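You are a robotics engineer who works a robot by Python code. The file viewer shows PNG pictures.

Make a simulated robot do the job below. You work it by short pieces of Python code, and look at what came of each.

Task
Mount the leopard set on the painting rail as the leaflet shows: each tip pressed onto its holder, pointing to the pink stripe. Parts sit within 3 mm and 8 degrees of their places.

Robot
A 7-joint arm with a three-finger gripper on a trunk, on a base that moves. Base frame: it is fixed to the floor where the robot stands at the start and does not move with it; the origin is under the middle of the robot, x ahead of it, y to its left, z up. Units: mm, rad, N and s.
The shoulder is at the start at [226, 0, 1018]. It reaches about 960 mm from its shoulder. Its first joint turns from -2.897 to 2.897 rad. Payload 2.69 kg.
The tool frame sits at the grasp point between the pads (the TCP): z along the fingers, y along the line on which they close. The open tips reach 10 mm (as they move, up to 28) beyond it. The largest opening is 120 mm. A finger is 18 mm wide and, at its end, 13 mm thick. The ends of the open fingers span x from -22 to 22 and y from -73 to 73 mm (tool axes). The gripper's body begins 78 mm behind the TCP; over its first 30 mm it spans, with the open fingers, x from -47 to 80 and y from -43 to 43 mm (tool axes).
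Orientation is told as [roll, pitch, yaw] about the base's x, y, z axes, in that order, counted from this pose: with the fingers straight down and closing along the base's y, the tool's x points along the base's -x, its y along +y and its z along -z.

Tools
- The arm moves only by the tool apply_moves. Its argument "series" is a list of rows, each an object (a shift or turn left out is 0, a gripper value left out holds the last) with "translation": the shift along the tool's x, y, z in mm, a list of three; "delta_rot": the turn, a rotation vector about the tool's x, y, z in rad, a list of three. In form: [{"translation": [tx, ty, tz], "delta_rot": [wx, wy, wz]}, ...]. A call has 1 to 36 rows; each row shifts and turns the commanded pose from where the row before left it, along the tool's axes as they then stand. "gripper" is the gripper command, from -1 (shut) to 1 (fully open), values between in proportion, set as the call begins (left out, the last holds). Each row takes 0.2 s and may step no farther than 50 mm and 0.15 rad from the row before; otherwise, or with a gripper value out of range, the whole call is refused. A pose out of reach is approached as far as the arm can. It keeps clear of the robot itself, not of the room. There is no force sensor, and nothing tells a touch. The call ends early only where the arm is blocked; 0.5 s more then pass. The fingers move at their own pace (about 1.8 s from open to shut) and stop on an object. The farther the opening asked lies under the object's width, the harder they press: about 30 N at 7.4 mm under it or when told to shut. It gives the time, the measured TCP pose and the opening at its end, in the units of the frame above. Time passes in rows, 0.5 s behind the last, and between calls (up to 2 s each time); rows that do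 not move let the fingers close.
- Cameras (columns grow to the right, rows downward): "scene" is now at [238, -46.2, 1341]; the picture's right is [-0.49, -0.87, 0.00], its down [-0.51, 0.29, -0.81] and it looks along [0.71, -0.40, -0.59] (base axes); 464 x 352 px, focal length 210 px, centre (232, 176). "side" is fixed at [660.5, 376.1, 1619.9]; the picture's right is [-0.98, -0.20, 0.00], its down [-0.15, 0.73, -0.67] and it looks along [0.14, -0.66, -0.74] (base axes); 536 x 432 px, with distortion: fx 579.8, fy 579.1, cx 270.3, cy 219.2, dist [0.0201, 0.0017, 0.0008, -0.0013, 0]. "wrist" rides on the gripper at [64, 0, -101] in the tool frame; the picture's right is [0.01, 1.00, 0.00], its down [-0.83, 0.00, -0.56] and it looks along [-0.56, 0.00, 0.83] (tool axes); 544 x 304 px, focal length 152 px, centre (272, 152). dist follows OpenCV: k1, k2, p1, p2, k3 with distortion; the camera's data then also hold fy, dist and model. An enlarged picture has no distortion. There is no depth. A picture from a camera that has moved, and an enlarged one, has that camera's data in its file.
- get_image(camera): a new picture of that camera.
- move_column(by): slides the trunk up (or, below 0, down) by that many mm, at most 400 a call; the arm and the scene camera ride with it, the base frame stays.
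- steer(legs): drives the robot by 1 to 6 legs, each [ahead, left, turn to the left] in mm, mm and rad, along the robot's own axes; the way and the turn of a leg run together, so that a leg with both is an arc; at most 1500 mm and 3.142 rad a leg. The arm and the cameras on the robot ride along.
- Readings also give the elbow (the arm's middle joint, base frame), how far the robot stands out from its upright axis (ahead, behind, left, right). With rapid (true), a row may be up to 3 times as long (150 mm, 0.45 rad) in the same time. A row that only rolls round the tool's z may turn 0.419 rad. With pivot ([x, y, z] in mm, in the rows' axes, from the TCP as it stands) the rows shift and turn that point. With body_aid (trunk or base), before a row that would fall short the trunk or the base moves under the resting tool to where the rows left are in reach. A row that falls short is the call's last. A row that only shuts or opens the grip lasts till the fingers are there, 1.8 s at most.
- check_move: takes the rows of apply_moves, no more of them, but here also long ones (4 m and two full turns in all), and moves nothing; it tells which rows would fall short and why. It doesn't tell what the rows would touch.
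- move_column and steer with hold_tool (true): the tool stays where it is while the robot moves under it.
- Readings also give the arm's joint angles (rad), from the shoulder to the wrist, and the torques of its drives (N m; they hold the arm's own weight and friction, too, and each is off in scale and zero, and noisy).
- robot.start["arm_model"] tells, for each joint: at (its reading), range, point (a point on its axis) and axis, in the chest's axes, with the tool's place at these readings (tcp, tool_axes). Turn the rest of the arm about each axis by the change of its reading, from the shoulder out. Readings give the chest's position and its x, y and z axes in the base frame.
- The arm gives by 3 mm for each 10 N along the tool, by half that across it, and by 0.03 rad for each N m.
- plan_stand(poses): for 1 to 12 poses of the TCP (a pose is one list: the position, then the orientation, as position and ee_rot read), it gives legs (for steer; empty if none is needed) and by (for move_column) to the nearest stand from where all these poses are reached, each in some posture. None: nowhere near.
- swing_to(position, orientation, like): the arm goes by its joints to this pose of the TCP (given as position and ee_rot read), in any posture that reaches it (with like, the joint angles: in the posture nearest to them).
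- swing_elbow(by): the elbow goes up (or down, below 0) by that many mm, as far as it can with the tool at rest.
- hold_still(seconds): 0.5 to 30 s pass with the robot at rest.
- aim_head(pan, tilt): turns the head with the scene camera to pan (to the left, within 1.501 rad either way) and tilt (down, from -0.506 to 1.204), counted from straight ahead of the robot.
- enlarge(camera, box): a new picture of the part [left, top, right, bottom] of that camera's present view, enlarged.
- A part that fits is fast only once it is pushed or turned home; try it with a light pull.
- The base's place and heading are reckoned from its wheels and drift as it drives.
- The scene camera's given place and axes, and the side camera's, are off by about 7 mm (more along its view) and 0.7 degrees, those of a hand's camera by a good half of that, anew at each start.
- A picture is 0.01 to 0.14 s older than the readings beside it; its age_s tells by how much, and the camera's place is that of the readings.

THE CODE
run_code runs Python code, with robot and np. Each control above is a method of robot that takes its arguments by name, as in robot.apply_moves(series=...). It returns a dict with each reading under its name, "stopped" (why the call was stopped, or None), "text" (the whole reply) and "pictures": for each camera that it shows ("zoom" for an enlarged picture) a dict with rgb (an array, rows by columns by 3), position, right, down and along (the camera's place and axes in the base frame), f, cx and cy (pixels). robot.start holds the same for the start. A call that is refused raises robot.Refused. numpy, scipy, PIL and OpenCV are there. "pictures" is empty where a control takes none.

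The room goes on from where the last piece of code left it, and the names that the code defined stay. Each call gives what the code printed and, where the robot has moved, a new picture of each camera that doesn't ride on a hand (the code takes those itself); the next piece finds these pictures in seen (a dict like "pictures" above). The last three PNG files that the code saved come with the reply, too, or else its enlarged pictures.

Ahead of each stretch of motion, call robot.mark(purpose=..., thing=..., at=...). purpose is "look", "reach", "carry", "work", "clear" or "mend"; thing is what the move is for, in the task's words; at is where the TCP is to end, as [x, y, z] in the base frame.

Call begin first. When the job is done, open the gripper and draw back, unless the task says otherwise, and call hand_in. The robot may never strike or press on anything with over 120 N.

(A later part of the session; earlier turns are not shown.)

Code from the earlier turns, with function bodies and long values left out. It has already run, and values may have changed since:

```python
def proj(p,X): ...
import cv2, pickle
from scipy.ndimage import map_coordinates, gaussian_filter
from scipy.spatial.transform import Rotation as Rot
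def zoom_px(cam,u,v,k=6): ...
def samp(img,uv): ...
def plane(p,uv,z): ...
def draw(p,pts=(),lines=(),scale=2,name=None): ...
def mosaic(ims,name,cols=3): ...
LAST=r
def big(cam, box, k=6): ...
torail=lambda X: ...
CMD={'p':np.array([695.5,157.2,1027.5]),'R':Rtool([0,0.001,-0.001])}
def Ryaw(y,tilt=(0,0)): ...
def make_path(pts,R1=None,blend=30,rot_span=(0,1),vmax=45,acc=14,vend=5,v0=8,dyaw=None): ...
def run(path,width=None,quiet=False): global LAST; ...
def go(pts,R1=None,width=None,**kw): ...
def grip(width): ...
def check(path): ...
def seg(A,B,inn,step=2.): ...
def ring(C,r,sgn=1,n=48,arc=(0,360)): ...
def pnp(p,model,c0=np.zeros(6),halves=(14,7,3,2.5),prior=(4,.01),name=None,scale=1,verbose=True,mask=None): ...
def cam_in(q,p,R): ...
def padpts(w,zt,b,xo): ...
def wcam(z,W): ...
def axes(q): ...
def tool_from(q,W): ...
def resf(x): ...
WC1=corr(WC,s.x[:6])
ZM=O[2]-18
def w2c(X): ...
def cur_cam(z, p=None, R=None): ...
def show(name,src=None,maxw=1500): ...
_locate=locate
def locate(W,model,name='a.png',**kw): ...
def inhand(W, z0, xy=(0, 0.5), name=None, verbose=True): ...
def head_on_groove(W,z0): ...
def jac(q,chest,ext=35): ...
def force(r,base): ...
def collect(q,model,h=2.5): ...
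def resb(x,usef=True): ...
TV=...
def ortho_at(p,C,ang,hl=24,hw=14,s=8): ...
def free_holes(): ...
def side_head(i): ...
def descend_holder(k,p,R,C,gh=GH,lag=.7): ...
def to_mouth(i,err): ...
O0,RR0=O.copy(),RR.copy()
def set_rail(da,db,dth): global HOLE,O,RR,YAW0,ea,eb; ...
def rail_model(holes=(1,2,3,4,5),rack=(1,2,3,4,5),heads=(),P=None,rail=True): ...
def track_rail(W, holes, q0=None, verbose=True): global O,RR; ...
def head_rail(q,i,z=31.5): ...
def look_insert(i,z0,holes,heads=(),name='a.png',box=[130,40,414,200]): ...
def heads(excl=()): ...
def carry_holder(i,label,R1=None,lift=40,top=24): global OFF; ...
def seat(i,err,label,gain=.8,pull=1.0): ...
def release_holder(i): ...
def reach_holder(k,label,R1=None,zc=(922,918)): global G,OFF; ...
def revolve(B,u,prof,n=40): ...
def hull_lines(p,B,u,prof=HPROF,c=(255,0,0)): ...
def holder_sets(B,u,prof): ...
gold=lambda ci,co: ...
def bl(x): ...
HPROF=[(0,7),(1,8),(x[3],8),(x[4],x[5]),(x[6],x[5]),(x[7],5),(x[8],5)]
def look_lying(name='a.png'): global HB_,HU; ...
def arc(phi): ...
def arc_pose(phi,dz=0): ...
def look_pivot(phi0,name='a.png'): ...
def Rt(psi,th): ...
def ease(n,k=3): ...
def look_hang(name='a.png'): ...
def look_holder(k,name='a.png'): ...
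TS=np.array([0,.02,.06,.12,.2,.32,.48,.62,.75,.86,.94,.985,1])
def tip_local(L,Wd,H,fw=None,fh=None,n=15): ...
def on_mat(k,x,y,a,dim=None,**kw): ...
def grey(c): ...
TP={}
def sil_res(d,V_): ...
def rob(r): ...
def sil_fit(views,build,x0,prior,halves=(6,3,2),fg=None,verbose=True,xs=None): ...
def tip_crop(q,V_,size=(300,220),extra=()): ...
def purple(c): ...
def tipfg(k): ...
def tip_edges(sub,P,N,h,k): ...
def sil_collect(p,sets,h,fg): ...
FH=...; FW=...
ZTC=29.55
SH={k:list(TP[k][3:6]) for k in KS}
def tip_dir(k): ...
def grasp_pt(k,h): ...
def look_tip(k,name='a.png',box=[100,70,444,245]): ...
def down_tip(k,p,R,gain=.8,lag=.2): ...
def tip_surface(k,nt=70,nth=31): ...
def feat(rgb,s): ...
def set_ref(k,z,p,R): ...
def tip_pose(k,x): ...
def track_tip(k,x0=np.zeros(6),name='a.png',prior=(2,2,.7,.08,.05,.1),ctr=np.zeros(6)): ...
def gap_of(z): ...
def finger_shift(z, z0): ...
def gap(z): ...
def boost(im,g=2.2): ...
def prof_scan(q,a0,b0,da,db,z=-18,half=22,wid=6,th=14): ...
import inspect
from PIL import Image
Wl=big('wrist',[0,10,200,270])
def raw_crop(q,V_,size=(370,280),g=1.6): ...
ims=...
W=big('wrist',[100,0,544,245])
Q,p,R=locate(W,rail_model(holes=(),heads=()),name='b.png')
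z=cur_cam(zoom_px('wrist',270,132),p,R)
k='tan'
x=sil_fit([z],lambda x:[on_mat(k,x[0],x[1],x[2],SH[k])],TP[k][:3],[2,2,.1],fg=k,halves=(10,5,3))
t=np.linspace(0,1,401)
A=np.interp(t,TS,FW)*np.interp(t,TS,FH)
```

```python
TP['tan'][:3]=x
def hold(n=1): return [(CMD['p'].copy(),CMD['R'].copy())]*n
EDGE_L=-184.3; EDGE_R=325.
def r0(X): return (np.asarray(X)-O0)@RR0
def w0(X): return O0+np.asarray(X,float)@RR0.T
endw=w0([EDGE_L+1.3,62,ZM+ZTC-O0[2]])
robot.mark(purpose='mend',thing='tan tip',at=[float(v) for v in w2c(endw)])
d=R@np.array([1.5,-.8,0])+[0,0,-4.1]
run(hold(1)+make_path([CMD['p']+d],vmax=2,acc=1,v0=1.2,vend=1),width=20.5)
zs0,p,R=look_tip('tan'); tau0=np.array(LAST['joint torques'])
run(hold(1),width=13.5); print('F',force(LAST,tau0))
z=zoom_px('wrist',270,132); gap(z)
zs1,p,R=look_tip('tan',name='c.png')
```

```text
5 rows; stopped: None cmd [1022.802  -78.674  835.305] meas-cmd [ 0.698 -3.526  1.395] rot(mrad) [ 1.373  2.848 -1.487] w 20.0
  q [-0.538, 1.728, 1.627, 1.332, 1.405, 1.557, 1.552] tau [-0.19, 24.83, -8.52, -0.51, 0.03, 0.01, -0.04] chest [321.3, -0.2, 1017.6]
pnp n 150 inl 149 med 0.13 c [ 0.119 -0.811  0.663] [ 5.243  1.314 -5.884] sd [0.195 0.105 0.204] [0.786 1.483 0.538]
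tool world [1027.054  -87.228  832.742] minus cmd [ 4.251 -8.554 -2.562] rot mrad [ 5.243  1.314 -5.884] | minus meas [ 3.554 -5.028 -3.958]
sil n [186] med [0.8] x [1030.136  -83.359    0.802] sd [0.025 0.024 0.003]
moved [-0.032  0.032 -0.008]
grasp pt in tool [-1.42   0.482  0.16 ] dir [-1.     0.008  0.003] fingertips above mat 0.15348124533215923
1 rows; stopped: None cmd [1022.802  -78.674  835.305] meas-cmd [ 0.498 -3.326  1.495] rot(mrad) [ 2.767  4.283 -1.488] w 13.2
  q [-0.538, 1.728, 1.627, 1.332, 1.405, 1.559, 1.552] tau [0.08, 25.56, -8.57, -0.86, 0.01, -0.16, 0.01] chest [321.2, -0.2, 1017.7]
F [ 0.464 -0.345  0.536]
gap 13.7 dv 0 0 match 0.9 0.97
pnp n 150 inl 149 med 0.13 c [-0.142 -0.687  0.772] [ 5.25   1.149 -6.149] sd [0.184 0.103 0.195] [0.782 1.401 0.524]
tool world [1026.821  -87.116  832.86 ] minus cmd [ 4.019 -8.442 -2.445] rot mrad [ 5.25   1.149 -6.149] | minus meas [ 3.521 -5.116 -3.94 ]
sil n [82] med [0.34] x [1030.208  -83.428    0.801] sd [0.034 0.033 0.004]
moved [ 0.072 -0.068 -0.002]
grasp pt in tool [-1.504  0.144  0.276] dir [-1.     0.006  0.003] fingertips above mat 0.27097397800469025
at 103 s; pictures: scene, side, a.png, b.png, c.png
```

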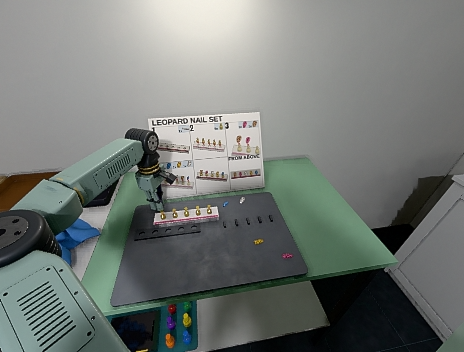

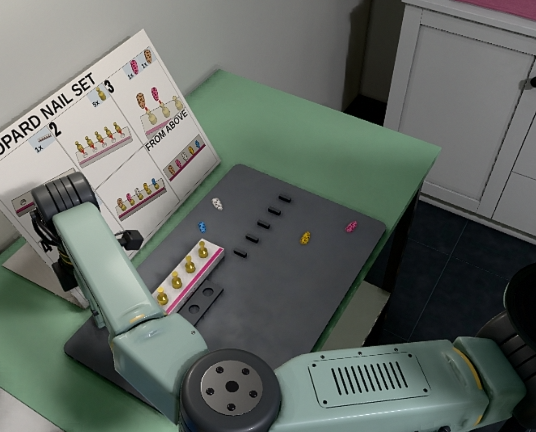

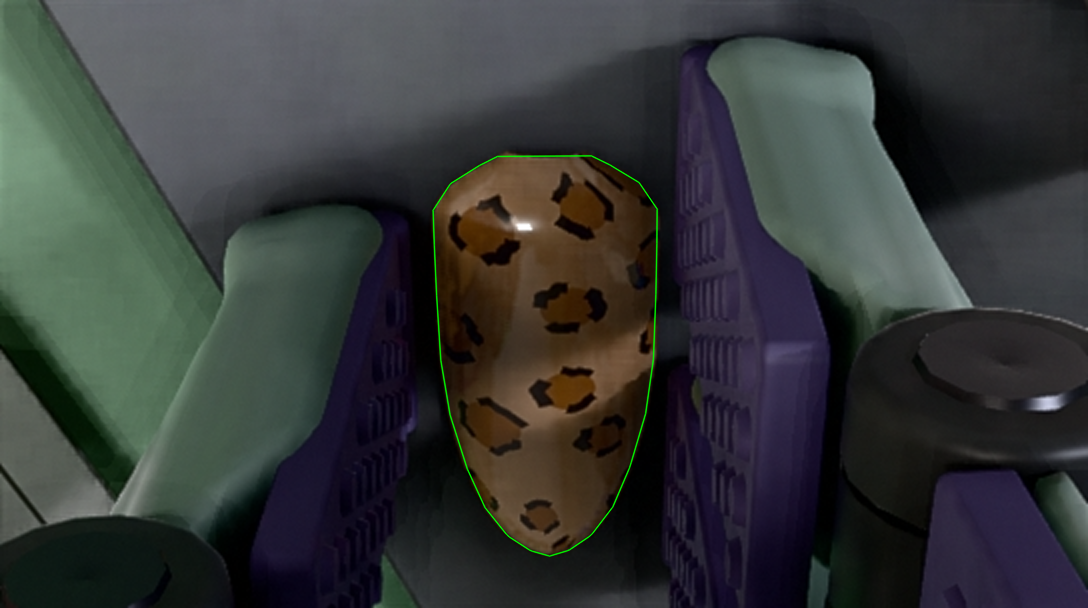

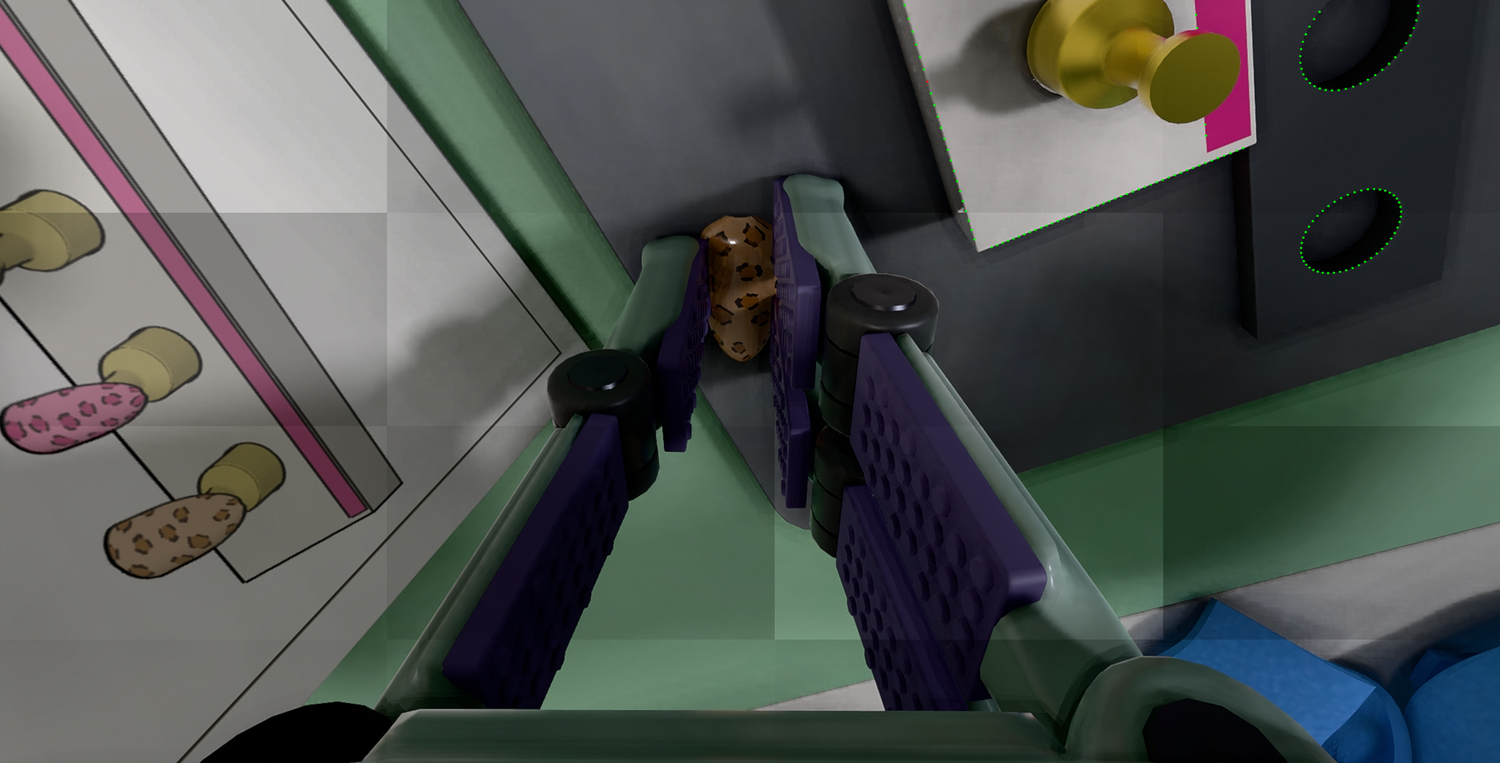

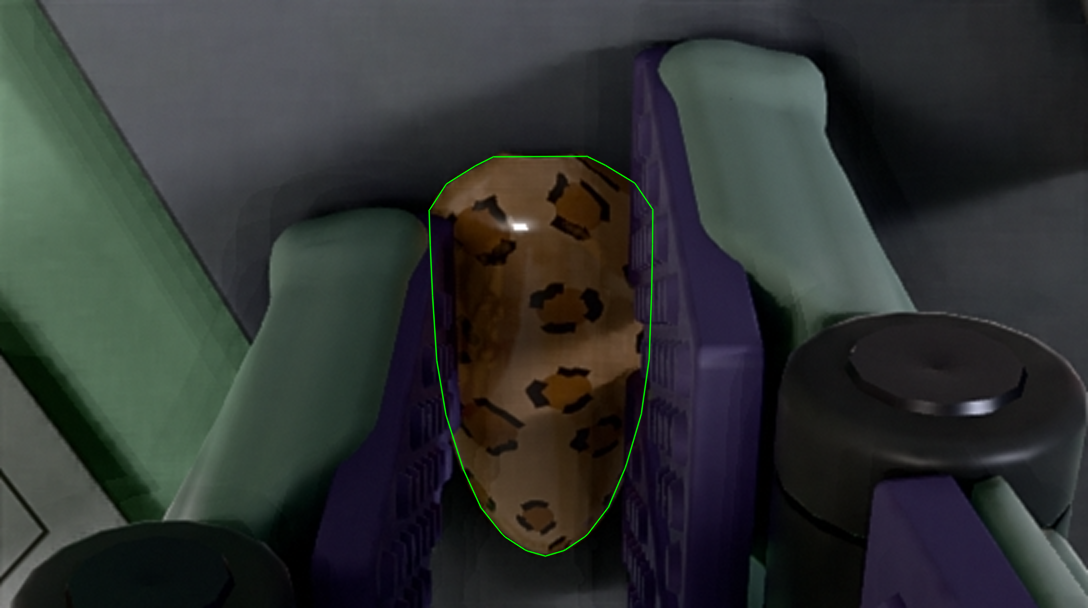

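```python
p_,R_=tool_from(zs0,WC1); set_ref('tan',zs0,p_,R_)
xa,za=track_tip('tan',name=None)
OFF=p-CMD['p']; print(OFF, r0(p))
YL=np.radians(70.5)
startc=CMD['p'].copy(); yaw_s=0.80
endc=w2c(w0([EDGE_L+1.3,62,0])); endc[2]=startc[2]
f=.3
run(make_path([startc+(endc-startc)*f],Ryaw(yaw_s+(YL-yaw_s)*.4),vmax=8,acc=3,v0=3,vend=4))
z=zoom_px('wrist',270,132); gap(z)
xb,zb=track_tip('tan',xa,name='a.png',prior=(6,2,.7,.08,.05,.1))
W=big('wrist',[100,0,544,245]); Q,p,R=locate(W,rail_model(holes=(),heads=()),name=None); print('above mat',p[2]-ZTC-ZM,r0(p))
```

```text
tip centre in tool [-4.837  0.274 29.719]
in hand: shift [-0.013 -0.256 -0.065] turn deg [-0.354 -0.237 -0.062] centre [-4.85   0.018 29.654] corr 0.89 sil 81
[ 4.019 -8.442 -2.445] [-98.035  70.372  11.821]
5 rows; stopped: None cmd [1028.939  -53.807  835.305] meas-cmd [ 2.161 -2.393  0.595] rot(mrad) [-1.911  2.52  -3.184] w 13.5
  q [-0.567, 1.728, 1.634, 1.307, 1.4, 1.552, 1.436] tau [-1.1, 24.61, -7.38, -0.63, 0.2, 0.33, 0.05] chest [321.1, -0.2, 1017.7]
gap 13.72 dv 0 1 match 0.87 0.94
in hand: shift [ 3.093 -0.428 -0.248] turn deg [-0.697 -0.593  0.57 ] centre [-1.744 -0.154 29.471] corr 0.93 sil 90
pnp n 203 inl 196 med 0.19 c [ 1.553 -0.522 -0.377] [ 3.117 -1.702 -8.049] sd [0.104 0.08  0.092] [0.517 0.88  0.314]
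tool world [1035.104  -62.765  832.712] minus cmd [ 6.165 -8.958 -2.593] rot mrad [ 3.117 -1.702 -8.049] | minus meas [ 4.004 -6.565 -3.188]
above mat 0.12291552109286386 [-123.754   70.057   11.673]
at 105 s; pictures: scene, side, a.png
```

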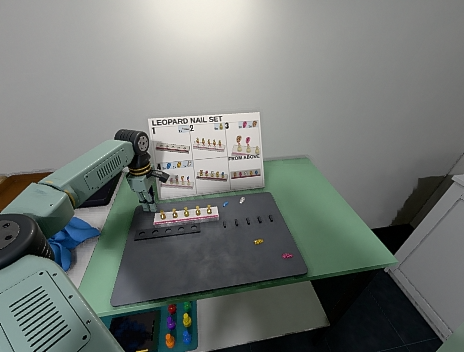

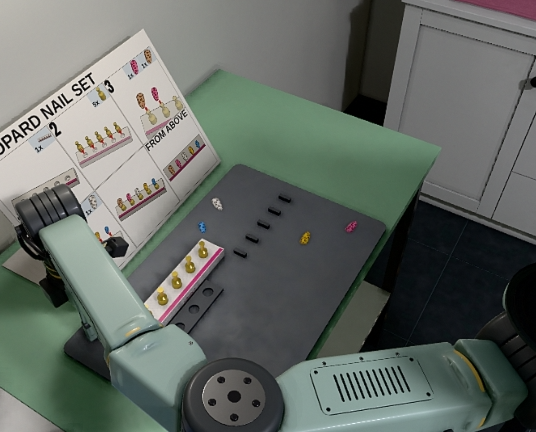

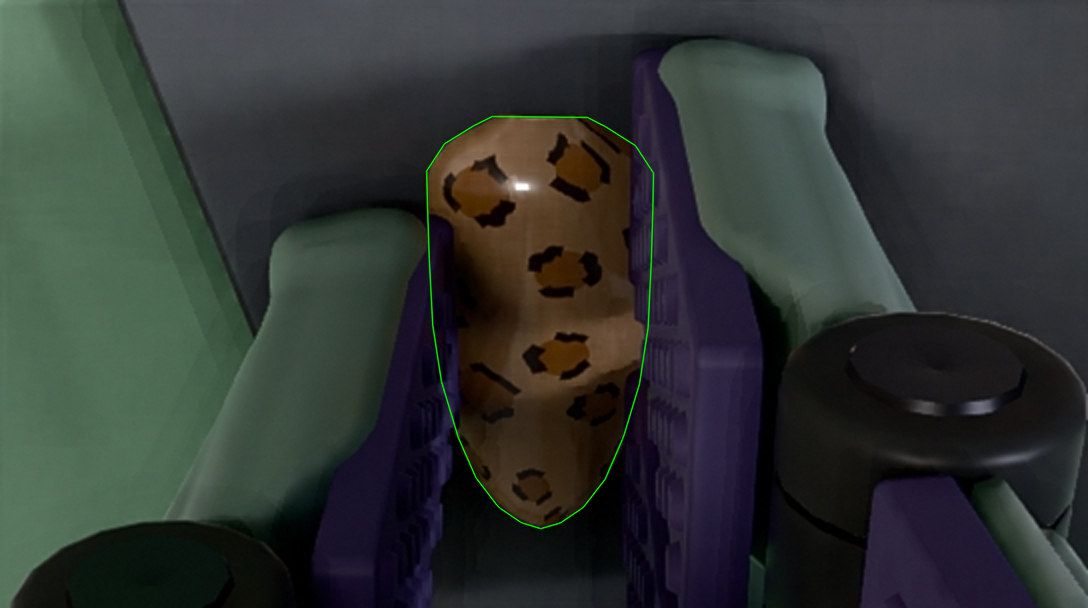

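```python
OFF=p-CMD['p']
tg=w2c(w0([-156,65,0])); tg[2]=CMD['p'][2]
run(make_path([tg],Ryaw(YL+.008),vmax=45,acc=8,v0=8,vend=8))
z=zoom_px('wrist',270,132); gap(z)
xc,zc=track_tip('tan',xb+[2,0,0,0,0,0],name='a.png',prior=(8,2,.7,.08,.05,.1))
W=big('wrist',[100,0,544,245]); Q,p,R=locate(W,rail_model(holes=(),heads=()),name='b.png'); print('above mat',p[2]-ZTC-ZM,r0(p))
```

```text
6 rows; stopped: None cmd [1034.93   -21.721  835.305] meas-cmd [ 0.27  -1.679  1.695] rot(mrad) [-6.613  2.295 -3.457] w 13.0
  q [-0.614, 1.735, 1.642, 1.293, 1.389, 1.546, 1.234] tau [0.23, 24.99, -7.71, -0.38, -0.03, 0.16, 0.01] chest [321.2, -0.1, 1017.7]
gap 13.68 dv 0 1 match 0.85 0.91
in hand: shift [ 7.724 -0.455 -0.249] turn deg [-0.1   -0.335  1.27 ] centre [ 2.886 -0.181 29.47 ] corr 0.9 sil 95
pnp n 182 inl 173 med 0.23 c [-2.206 -0.315  0.53 ] [  1.89   -3.389 -11.888] sd [0.098 0.079 0.124] [0.577 0.932 0.335]
tool world [1039.954  -31.085  833.437] minus cmd [ 5.024 -9.364 -1.868] rot mrad [  1.89   -3.389 -11.888] | minus meas [ 4.754 -7.685 -3.563]
above mat 0.8483134114859467 [-155.236   64.059   12.398]
at 106 s; pictures: scene, side, a.png, b.png
```

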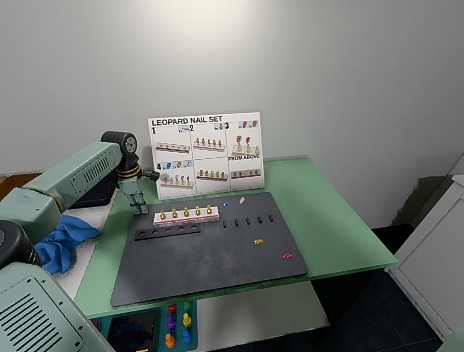

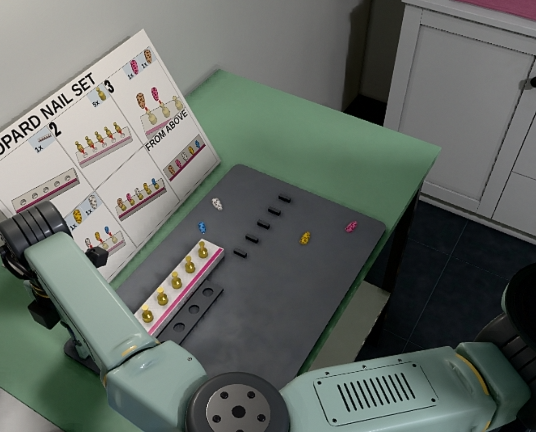

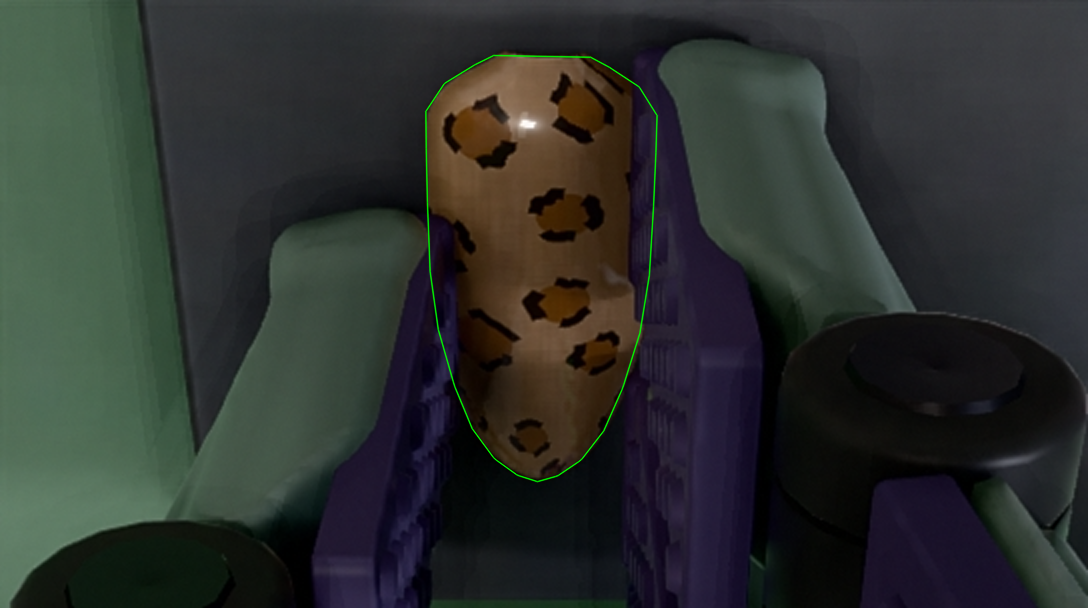

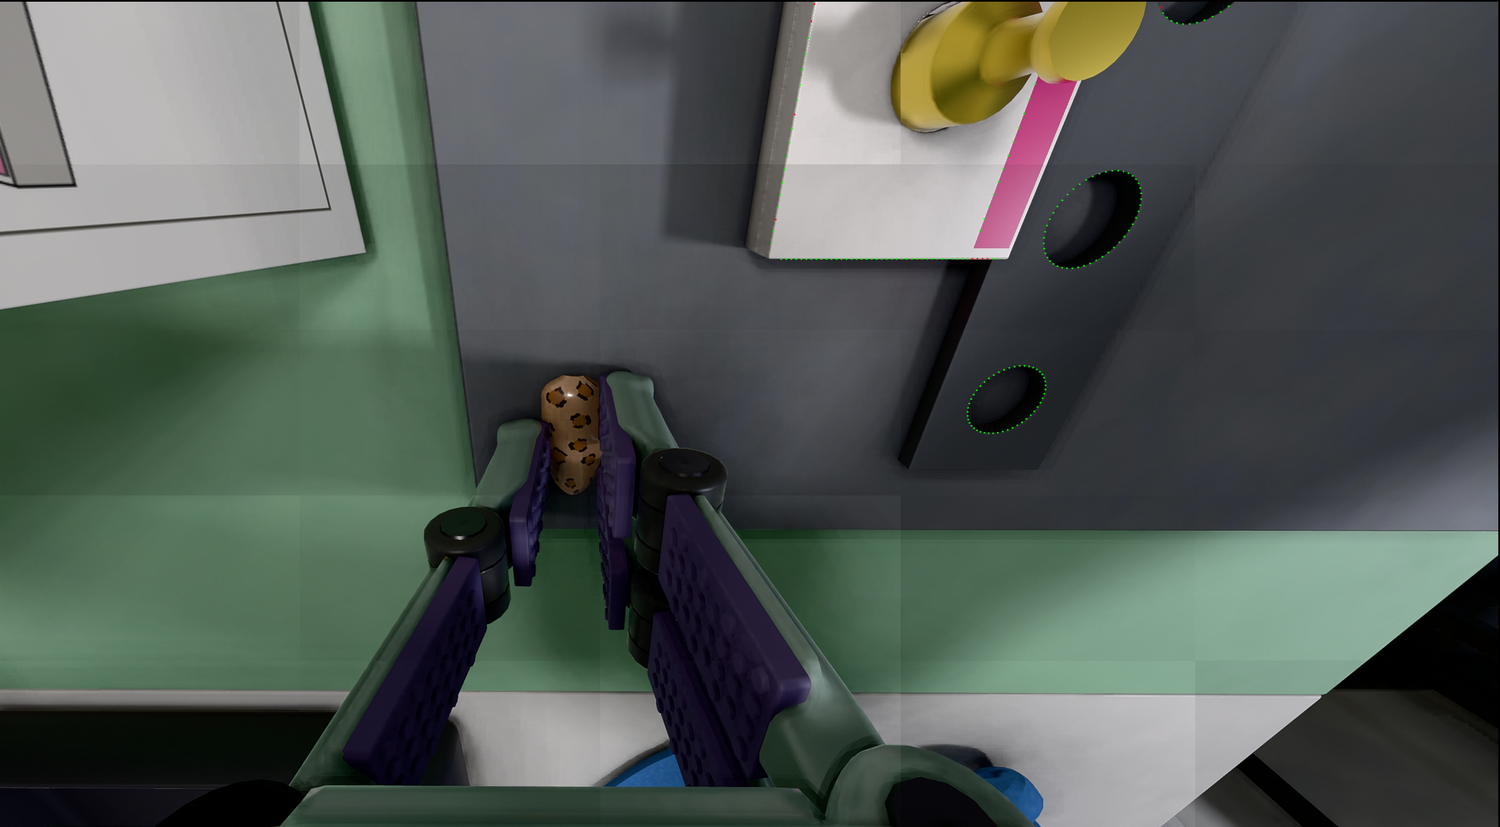

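```python
def edge_x(W,ys,zt=29.5,x0=-28,h=14,name=None):
    # mat edge in the tool frame (hand upright, fingertips on the mat): x at y=0 and its slant
    q=wcam(W,WC1); ys=np.asarray(ys,float)
    for hh in (h*3,h/2):
        X=np.stack([x0+0*ys,ys,zt+0*ys],1) if np.isscalar(x0) else np.stack([x0[0]+x0[1]*ys,ys,zt+0*ys],1)
        uv=proj(q,X); n=proj(q,X+[1,0,0])-uv; n/=np.linalg.norm(n,axis=1,keepdims=True)
        s=np.arange(-hh,hh+.01,.25); C=samp(gaussian_filter(W['rgb'].astype(float),(.8,.8,0)),uv[:,None]+n[:,None]*s[None,:,None])
        gr=(C[...,1]-C[...,2])/(C.mean(-1)+10); d=np.abs(np.gradient(gaussian_filter(gr,(0,3)),axis=1)); j=d.argmax(1)
        E=uv+n*s[j][:,None]; P=plane(q,E,zt); w=np.ones(len(ys),bool)
        for _ in range(4):
            c=np.polyfit(P[w,1],P[w,0],1); r_=P[:,0]-np.polyval(c,P[:,1]); w=np.abs(r_)<max(2*np.median(np.abs(r_)),.1)
        x0=(c[1],c[0])
    if name: draw(W,pts=[(E[w],(255,0,0))],scale=1,name=name); show(name)
    print('edge x at y=0',round(c[1],2),'slant deg',round(np.degrees(c[0]),2),'n',w.sum(),'res',np.abs(r_[w]).max().round(2)); return c[1],c[0]
ex,es=edge_x(W,np.arange(50,130,3.))
ctr=tip_pose('tan',xc)[0][0]; L=SH['tan'][0]
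need=ctr-(ex-.10*L); print('tip centre',ctr,'to go',need)
back=13.5
run(hold(1)+make_path([CMD['p']+CMD['R']@[back,0,0]],vmax=8,acc=4,v0=5,vend=4),width=18.5,quiet=True)
xd,zd=track_tip('tan',xc-[back,0,0,0,0,0],name=None,prior=(8,2,.7,.08,.05,.1),ctr=xc-[back,0,0,0,0,0])
run(hold(1)+make_path([CMD['p']+CMD['R']@[-(need-2)/.86,0,0]],vmax=12,acc=4,v0=3,vend=3),width=13.4)
z=zoom_px('wrist',270,132); gap(z)
xe,ze=track_tip('tan',xd+[5.5,0,0,0,0,0],name='a.png',prior=(8,2,.7,.08,.05,.1))
W=big('wrist',[100,0,544,245]); ex,es=edge_x(W,np.arange(40,120,3.),x0=-3,name='b.png')
print('fulcrum at t',.5+(tip_pose('tan',xe)[0][0]-ex)/L)
```

```text
edge x at y=0 -27.96 slant deg 0.27 n 24 res 0.09
tip centre 2.886345992518618 to go 34.44852232223396
4 rows; stopped: None cmd [1030.526  -34.483  835.305] meas-cmd [ 0.174 -3.017  0.595] rot(mrad) [-5.379 -0.25  -3.452] w 18.4
in hand: shift [-6.47  -0.228 -0.863] turn deg [-0.83   0.188  1.237] centre [-11.307   0.046  28.856] corr 0.86 sil 106
7 rows; stopped: None cmd [1042.836    1.184  835.305] meas-cmd [ 0.364 -1.984  0.695] rot(mrad) [-6.613  2.295 -3.457] w 13.6
  q [-0.634, 1.73, 1.644, 1.255, 1.391, 1.55, 1.292] tau [0.14, 25.93, -7.95, -1.11, 0.15, -0.22, 0.01] chest [321.2, -0.1, 1017.7]
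gap 13.88 dv 1 1 match 0.83 0.88
in hand: shift [-1.44   0.691 -0.115] turn deg [ 0.142 -0.894  0.23 ] centre [-6.278  0.965 29.604] corr 0.09 sil 0
edge x at y=0 -4.82 slant deg 0.22 n 25 res 0.05
fulcrum at t 0.4595580397060571
at 110 s; pictures: scene, side, a.png, b.png
```

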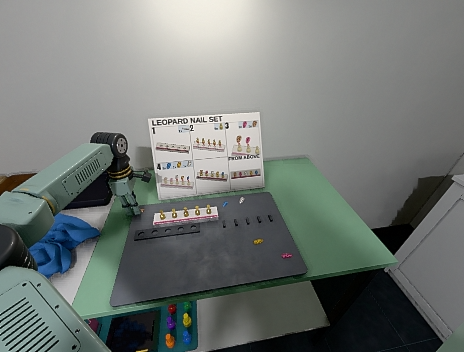

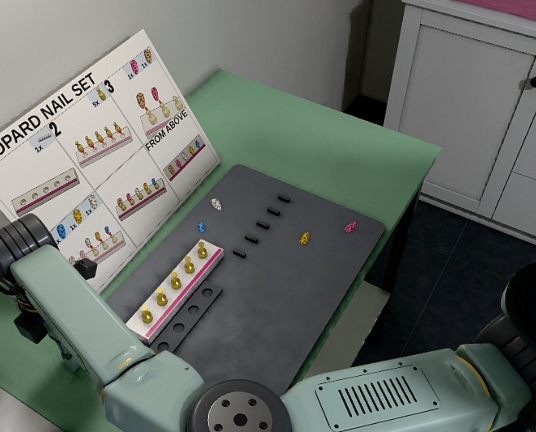

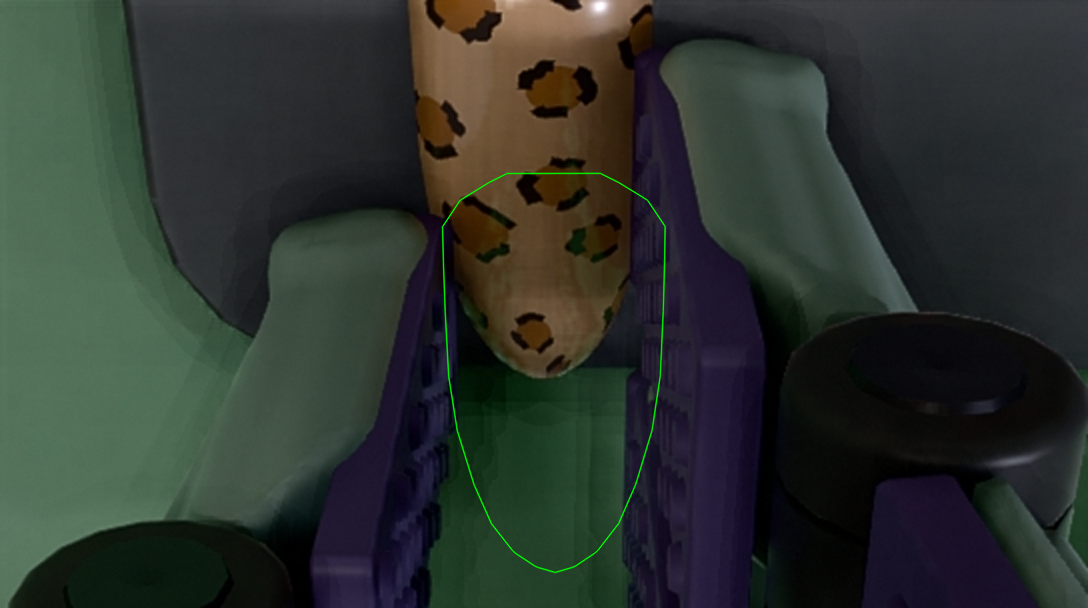

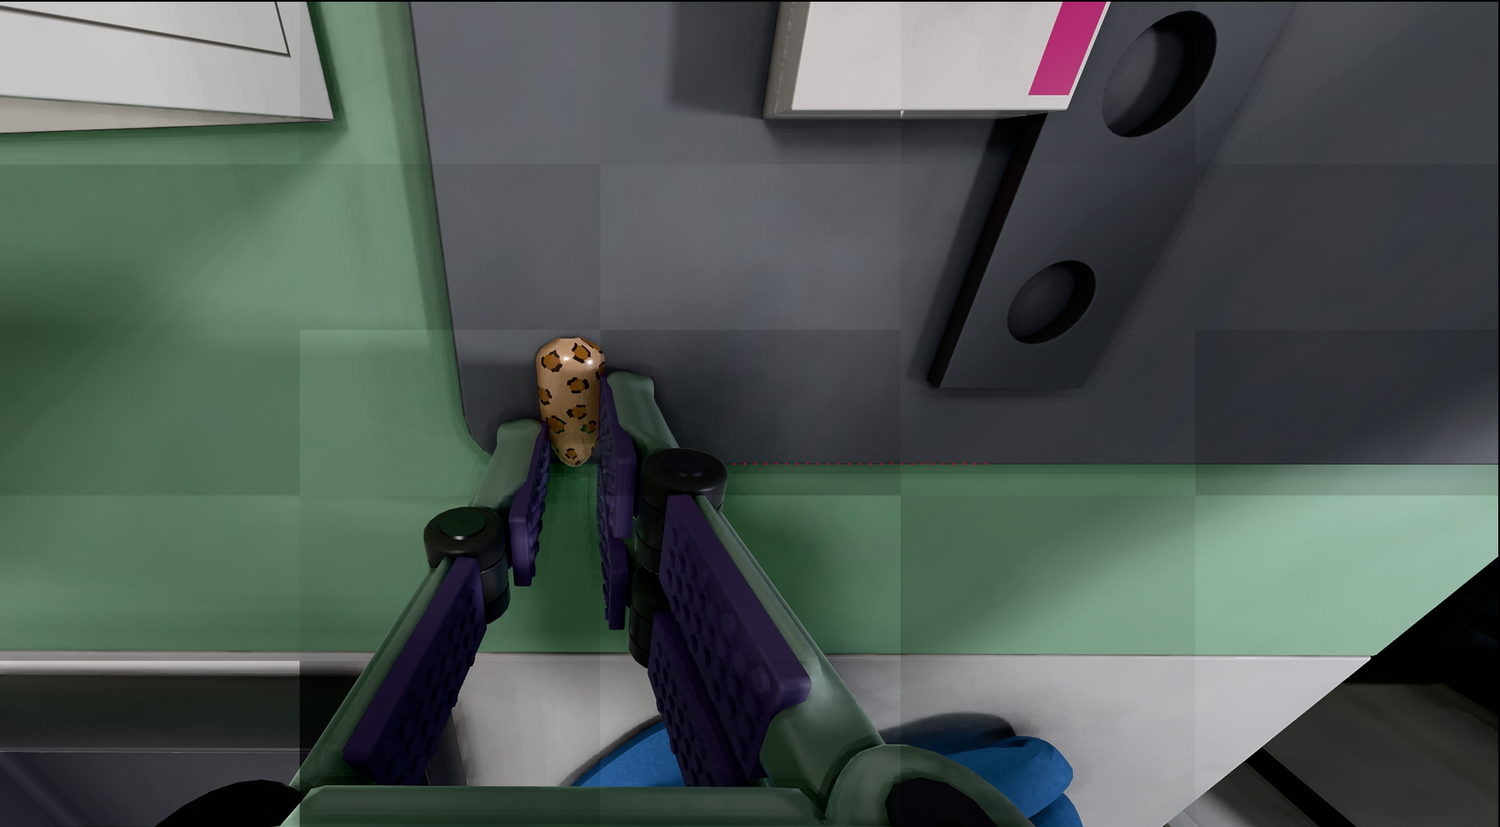

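```python
z=wcam(zoom_px('wrist',270,122),WC1)
def tool_tip(k,x,y,a,zt=29.5,pitch=0.,roll=0.,s=-1):
    # tip in the tool frame; s=-1: nose toward -x. pitch>0: nose lower
    Rk=Rot.from_rotvec([0,0,a]).as_matrix()@np.diag([s,-s,-1.])@Rot.from_rotvec([0,pitch,0]).as_matrix()@Rot.from_rotvec([roll,0,0]).as_matrix()
    return np.array([x,y,zt]),Rk
def tipV(k,t,Rk): return tip_local(*SH[k])@Rk.T+t
xs=sil_fit([z],lambda x:[tipV('tan',*tool_tip('tan',*x))],[12,0,0],[3,2,.1],fg='tan',halves=(12,6,3))
ctr=xs[0]; need=ctr-(ex-.10*L); print('centre',ctr,'to go',need)
back=ctr+7.5
run(hold(1)+make_path([CMD['p']+CMD['R']@[back,0,0]],vmax=10,acc=4,v0=5,vend=4),width=18.5,quiet=True)
xd,zd=track_tip('tan',np.array([-3.,0,0,0,0,0]),name=None,prior=(8,2,.3,.02,.02,.1))
run(hold(1)+make_path([CMD['p']+CMD['R']@[-need,0,0]],vmax=6,acc=2,v0=2,vend=2),width=12.5)
z=zoom_px('wrist',270,132); gap(z)
def scan_tip(k,xs,**kw):
    best=None
    import io,contextlib
    for x0 in xs:
        with contextlib.redirect_stdout(io.StringIO()) as f:
            x,z=track_tip(k,x0,name=None,ctr=x0,**kw)
        cc=float(f.getvalue().split('corr')[1].split()[0])
        if best is None or cc>best[0]: best=(cc,x)
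    return track_tip(k,best[1],ctr=best[1],**kw)
xe,ze=scan_tip('tan',[np.array([d,0,0,0,0,0.]) for d in(-2,2,6,10)],prior=(8,2,.5,.05,.05,.1))
W=big('wrist',[100,0,544,245]); ex,es=edge_x(W,np.arange(40,120,3.),x0=-3)
print('fulcrum at t',.5+(tip_pose('tan',xe)[0][0]-ex)/L)
```

```text
sil n [134] med [0.48] x [12.582 -0.559 -0.026] sd [0.027 0.026 0.003]
centre 12.582484236252622 to go 21.00514585601421
5 rows; stopped: None cmd [1036.284  -17.8    835.305] meas-cmd [1.216 0.5   0.895] rot(mrad) [ 3.778 -1.315 -5.457] w 18.4
in hand: shift [-1.74  -0.735 -0.49 ] turn deg [-1.074 -0.31  -1.327] centre [-6.578 -0.461 29.229] corr 0.86 sil 115
7 rows; stopped: None cmd [1043.137    2.056  835.305] meas-cmd [ 1.663 -3.756  0.595] rot(mrad) [ 1.889 -0.658 -5.457] w 13.1
  q [-0.63, 1.733, 1.648, 1.251, 1.396, 1.552, 1.292] tau [-0.36, 25.72, -7.85, -0.76, 0.12, 0.13, -0.02] chest [321.3, -0.2, 1017.6]
gap 13.32 dv 1 2 match 0.84 0.89
in hand: shift [-2.087 -0.402  0.09 ] turn deg [-0.555 -0.598  0.169] centre [-6.924 -0.128 29.809] corr 0.88 sil 37
edge x at y=0 -3.92 slant deg 0.26 n 26 res 0.05
fulcrum at t 0.4164917388418939
at 113 s; pictures: scene, side, a.png
```

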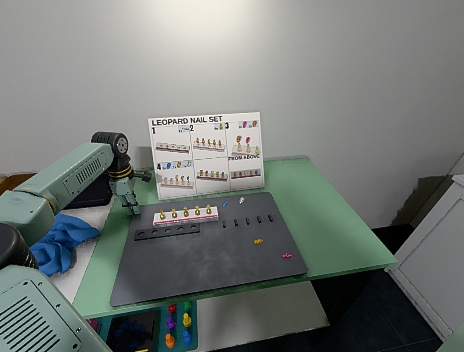

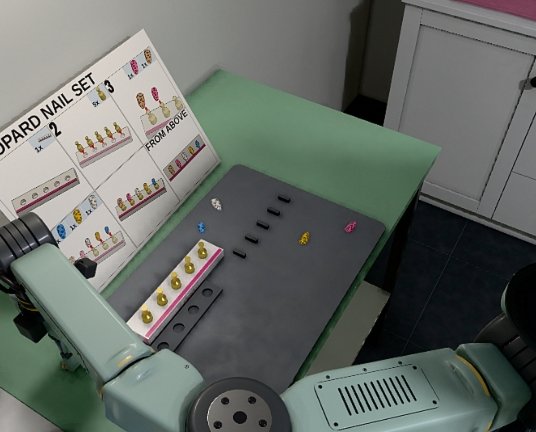

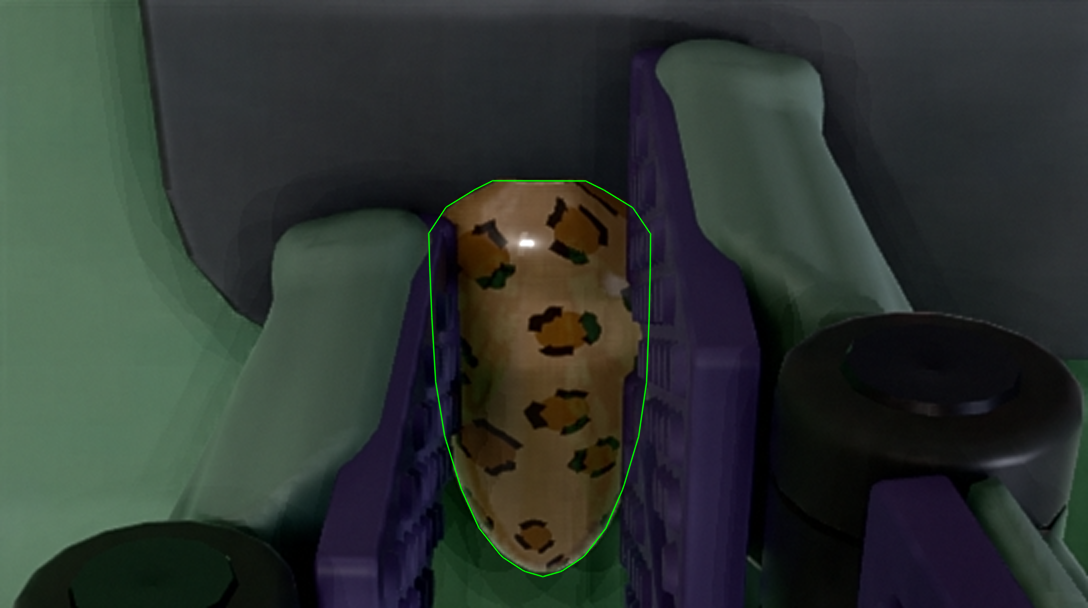

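```python
run(hold(2),width=20.5)
z=wcam(zoom_px('wrist',270,132),WC1); gap(z)
th=np.arcsin(7/(.584*L)); 
x0=np.array([-2.2,-.3,1.0,0,-th,0])
xf,zf=scan_tip('tan',[x0,x0*[1,1,.6,1,.6,1],x0*[1,1,0,1,0,1],x0*[1,1,1,1,-1,1]],prior=(3,2,1.5,.05,.15,.1))
t,Rk=tip_pose('tan',xf)
for tt in (0,.12,.3,.416,1): print(tt,t+Rk@[(tt-.5)*L,0,0])
```

```text
2 rows; stopped: None cmd [1043.137    2.056  835.305] meas-cmd [ 1.763 -3.656  0.395] rot(mrad) [ 1.889 -0.658 -5.457] w 20.1
  q [-0.63, 1.731, 1.648, 1.251, 1.396, 1.55, 1.292] tau [-0.16, 24.56, -7.79, -0.43, -0.17, 0.28, 0.02] chest [321.2, -0.2, 1017.7]
gap 20.34 dv -2 -1 match 0.84 0.74
in hand: shift [-1.697 -0.277 -1.091] turn deg [-0.697  0.172  0.218] centre [-6.535 -0.003 28.627] corr 0.86 sil 91
0 [11.473 -0.047 28.523]
0.12 [ 7.151 -0.037 28.548]
0.3 [ 0.668 -0.021 28.585]
0.416 [-3.509 -0.011 28.61 ]
1 [-24.542   0.041  28.732]
at 114 s; pictures: scene, side, a.png
```

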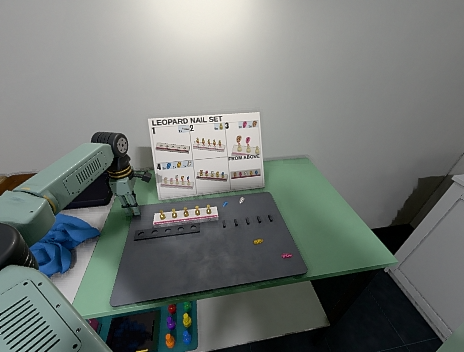

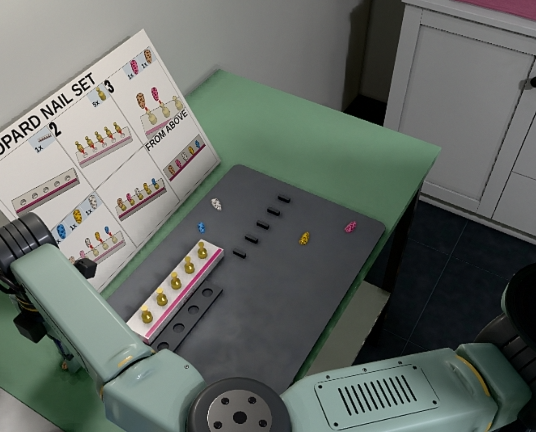

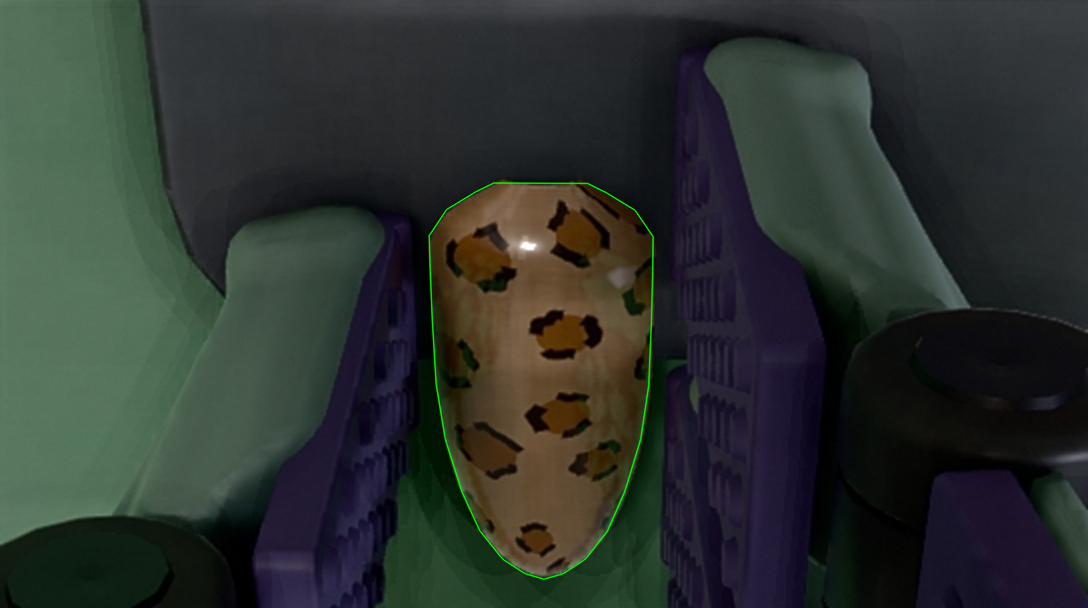

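```python
run(hold(1)+make_path([CMD['p']+CMD['R']@[-9.5,0,0]],vmax=4,acc=1.5,v0=1.5,vend=1.5),width=12.5)
z=zoom_px('wrist',270,132); gap(z)
xg,zg=scan_tip('tan',[np.array([-2,0,0,0,0,0.]),np.array([-2,0,1,0,-.1,0.]),np.array([-2,0,2,0,-.2,0.])],prior=(3,2,1.,.05,.15,.1))
W=big('wrist',[100,0,544,245]); ex,es=edge_x(W,np.arange(40,120,3.),x0=5,name='b.png')
t,Rk=tip_pose('tan',xg)
for tt in (0,.12,.3,.5,1): print(tt,t+Rk@[(tt-.5)*L,0,0])
```

```text
6 rows; stopped: None cmd [1046.236   11.036  835.305] meas-cmd [ 1.064 -1.636  1.395] rot(mrad) [ 1.273  0.616 -5.457] w 12.5
  q [-0.637, 1.73, 1.648, 1.239, 1.396, 1.552, 1.312] tau [-0.66, 24.95, -7.51, -1.14, 0.19, 0.19, 0.03] chest [321.2, -0.3, 1017.7]
gap 12.69 dv 1 0 match 0.73 0.89
in hand: shift [ 0.911 -0.38   0.367] turn deg [ 0.593 -0.49   0.176] centre [-3.926 -0.106 30.086] corr 0.85 sil 44
edge x at y=0 4.7 slant deg 0.24 n 27 res 0.05
0 [14.081 -0.162 30.188]
0.12 [ 9.76  -0.149 30.163]
0.3 [ 3.277 -0.128 30.127]
0.5 [-3.926 -0.106 30.086]
1 [-21.933  -0.049  29.985]
at 116 s; pictures: scene, side, a.png, b.png
```

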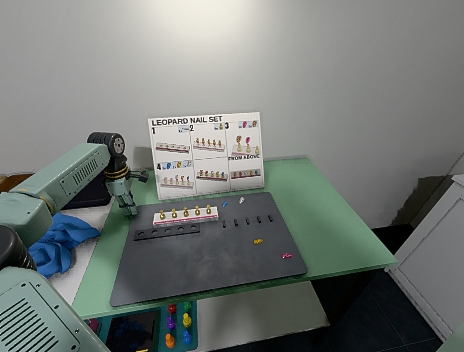

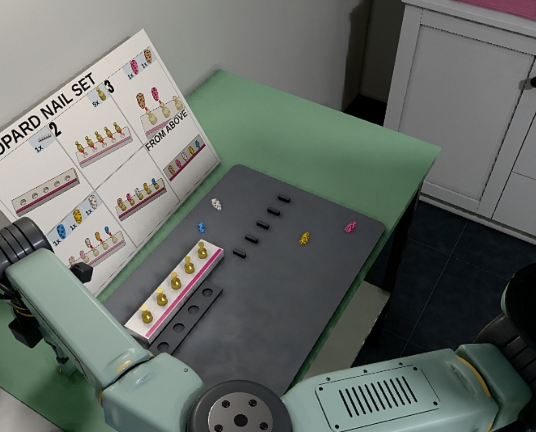

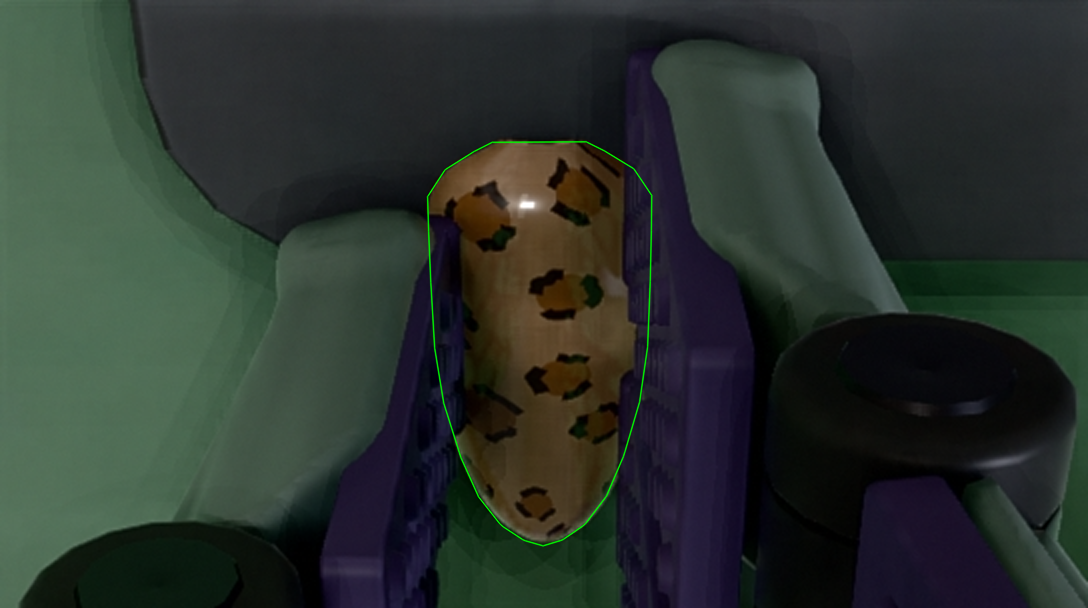

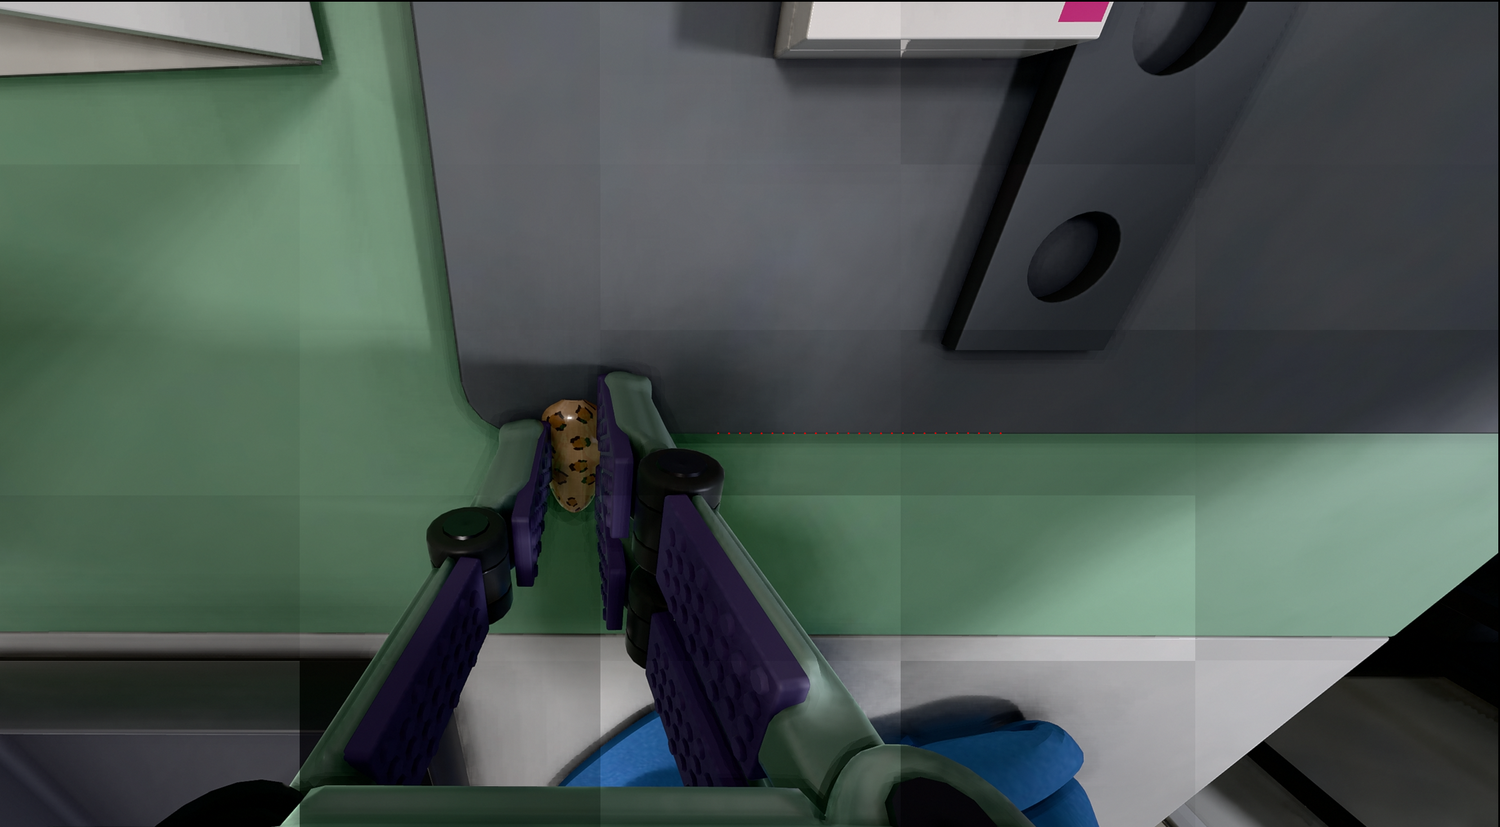

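```python
run(make_path([CMD['p']+CMD['R']@[-4,0,.3]],vmax=2,acc=1,v0=1.2,vend=1),quiet=True)
z=zoom_px('wrist',270,132); gap(z)
xg,zg=scan_tip('tan',[xg,xg+[3,0,0,0,0,0],xg+[1,0,1.5,0,-.15,0]],prior=(3,2,1.,.05,.15,.1),name_=None) if False else scan_tip('tan',[xg,xg+[3,0,0,0,0,0],xg+[1,0,1.5,0,-.15,0]],prior=(3,2,1.,.05,.15,.1))
W=big('wrist',[100,0,544,245]); ex,es=edge_x(W,np.arange(40,120,3.),x0=8)
t,Rk=tip_pose('tan',xg); print('rear on mat',(t+Rk@[-.5*L,0,0])[0]-ex)
run(hold(1)+make_path([CMD['p']+CMD['R']@[-(23.3-ex),0,-.9]],vmax=6,acc=2.5,v0=2.5,vend=2),width=21)
W=big('wrist',[100,0,544,245]); ex,es=edge_x(W,np.arange(40,120,3.),x0=23,name='b.png')
z=zoom_px('wrist',270,122); Image.fromarray(boost(z['rgb'],1.6)).resize((1088,608),Image.LANCZOS).save('c.png')
```

```text
3 rows; stopped: None cmd [1047.541   14.817  835.005] meas-cmd [ 0.659 -1.917  1.895] rot(mrad) [ 1.273  0.616 -5.457] w 12.5
gap 12.67 dv 2 1 match 0.63 0.9
in hand: shift [ 1.017 -0.379  0.526] turn deg [0.54  0.748 0.157] centre [-3.82  -0.105 30.245] corr 0.85 sil 42
edge x at y=0 8.66 slant deg 0.28 n 27 res 0.03
rear on mat 5.525054654407244
6 rows; stopped: None cmd [1052.318   28.656  835.905] meas-cmd [-0.618 -2.156 -0.305] rot(mrad) [-0.329 -0.944 -5.457] w 21.3
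  q [-0.651, 1.728, 1.648, 1.21, 1.398, 1.555, 1.354] tau [-0.2, 26.54, -8.2, -0.58, 0.01, -0.06, -0.05] chest [321.3, -0.2, 1017.6]
edge x at y=0 22.92 slant deg 0.31 n 27 res 0.04
at 119 s; pictures: scene, side, a.png, b.png, c.png
```

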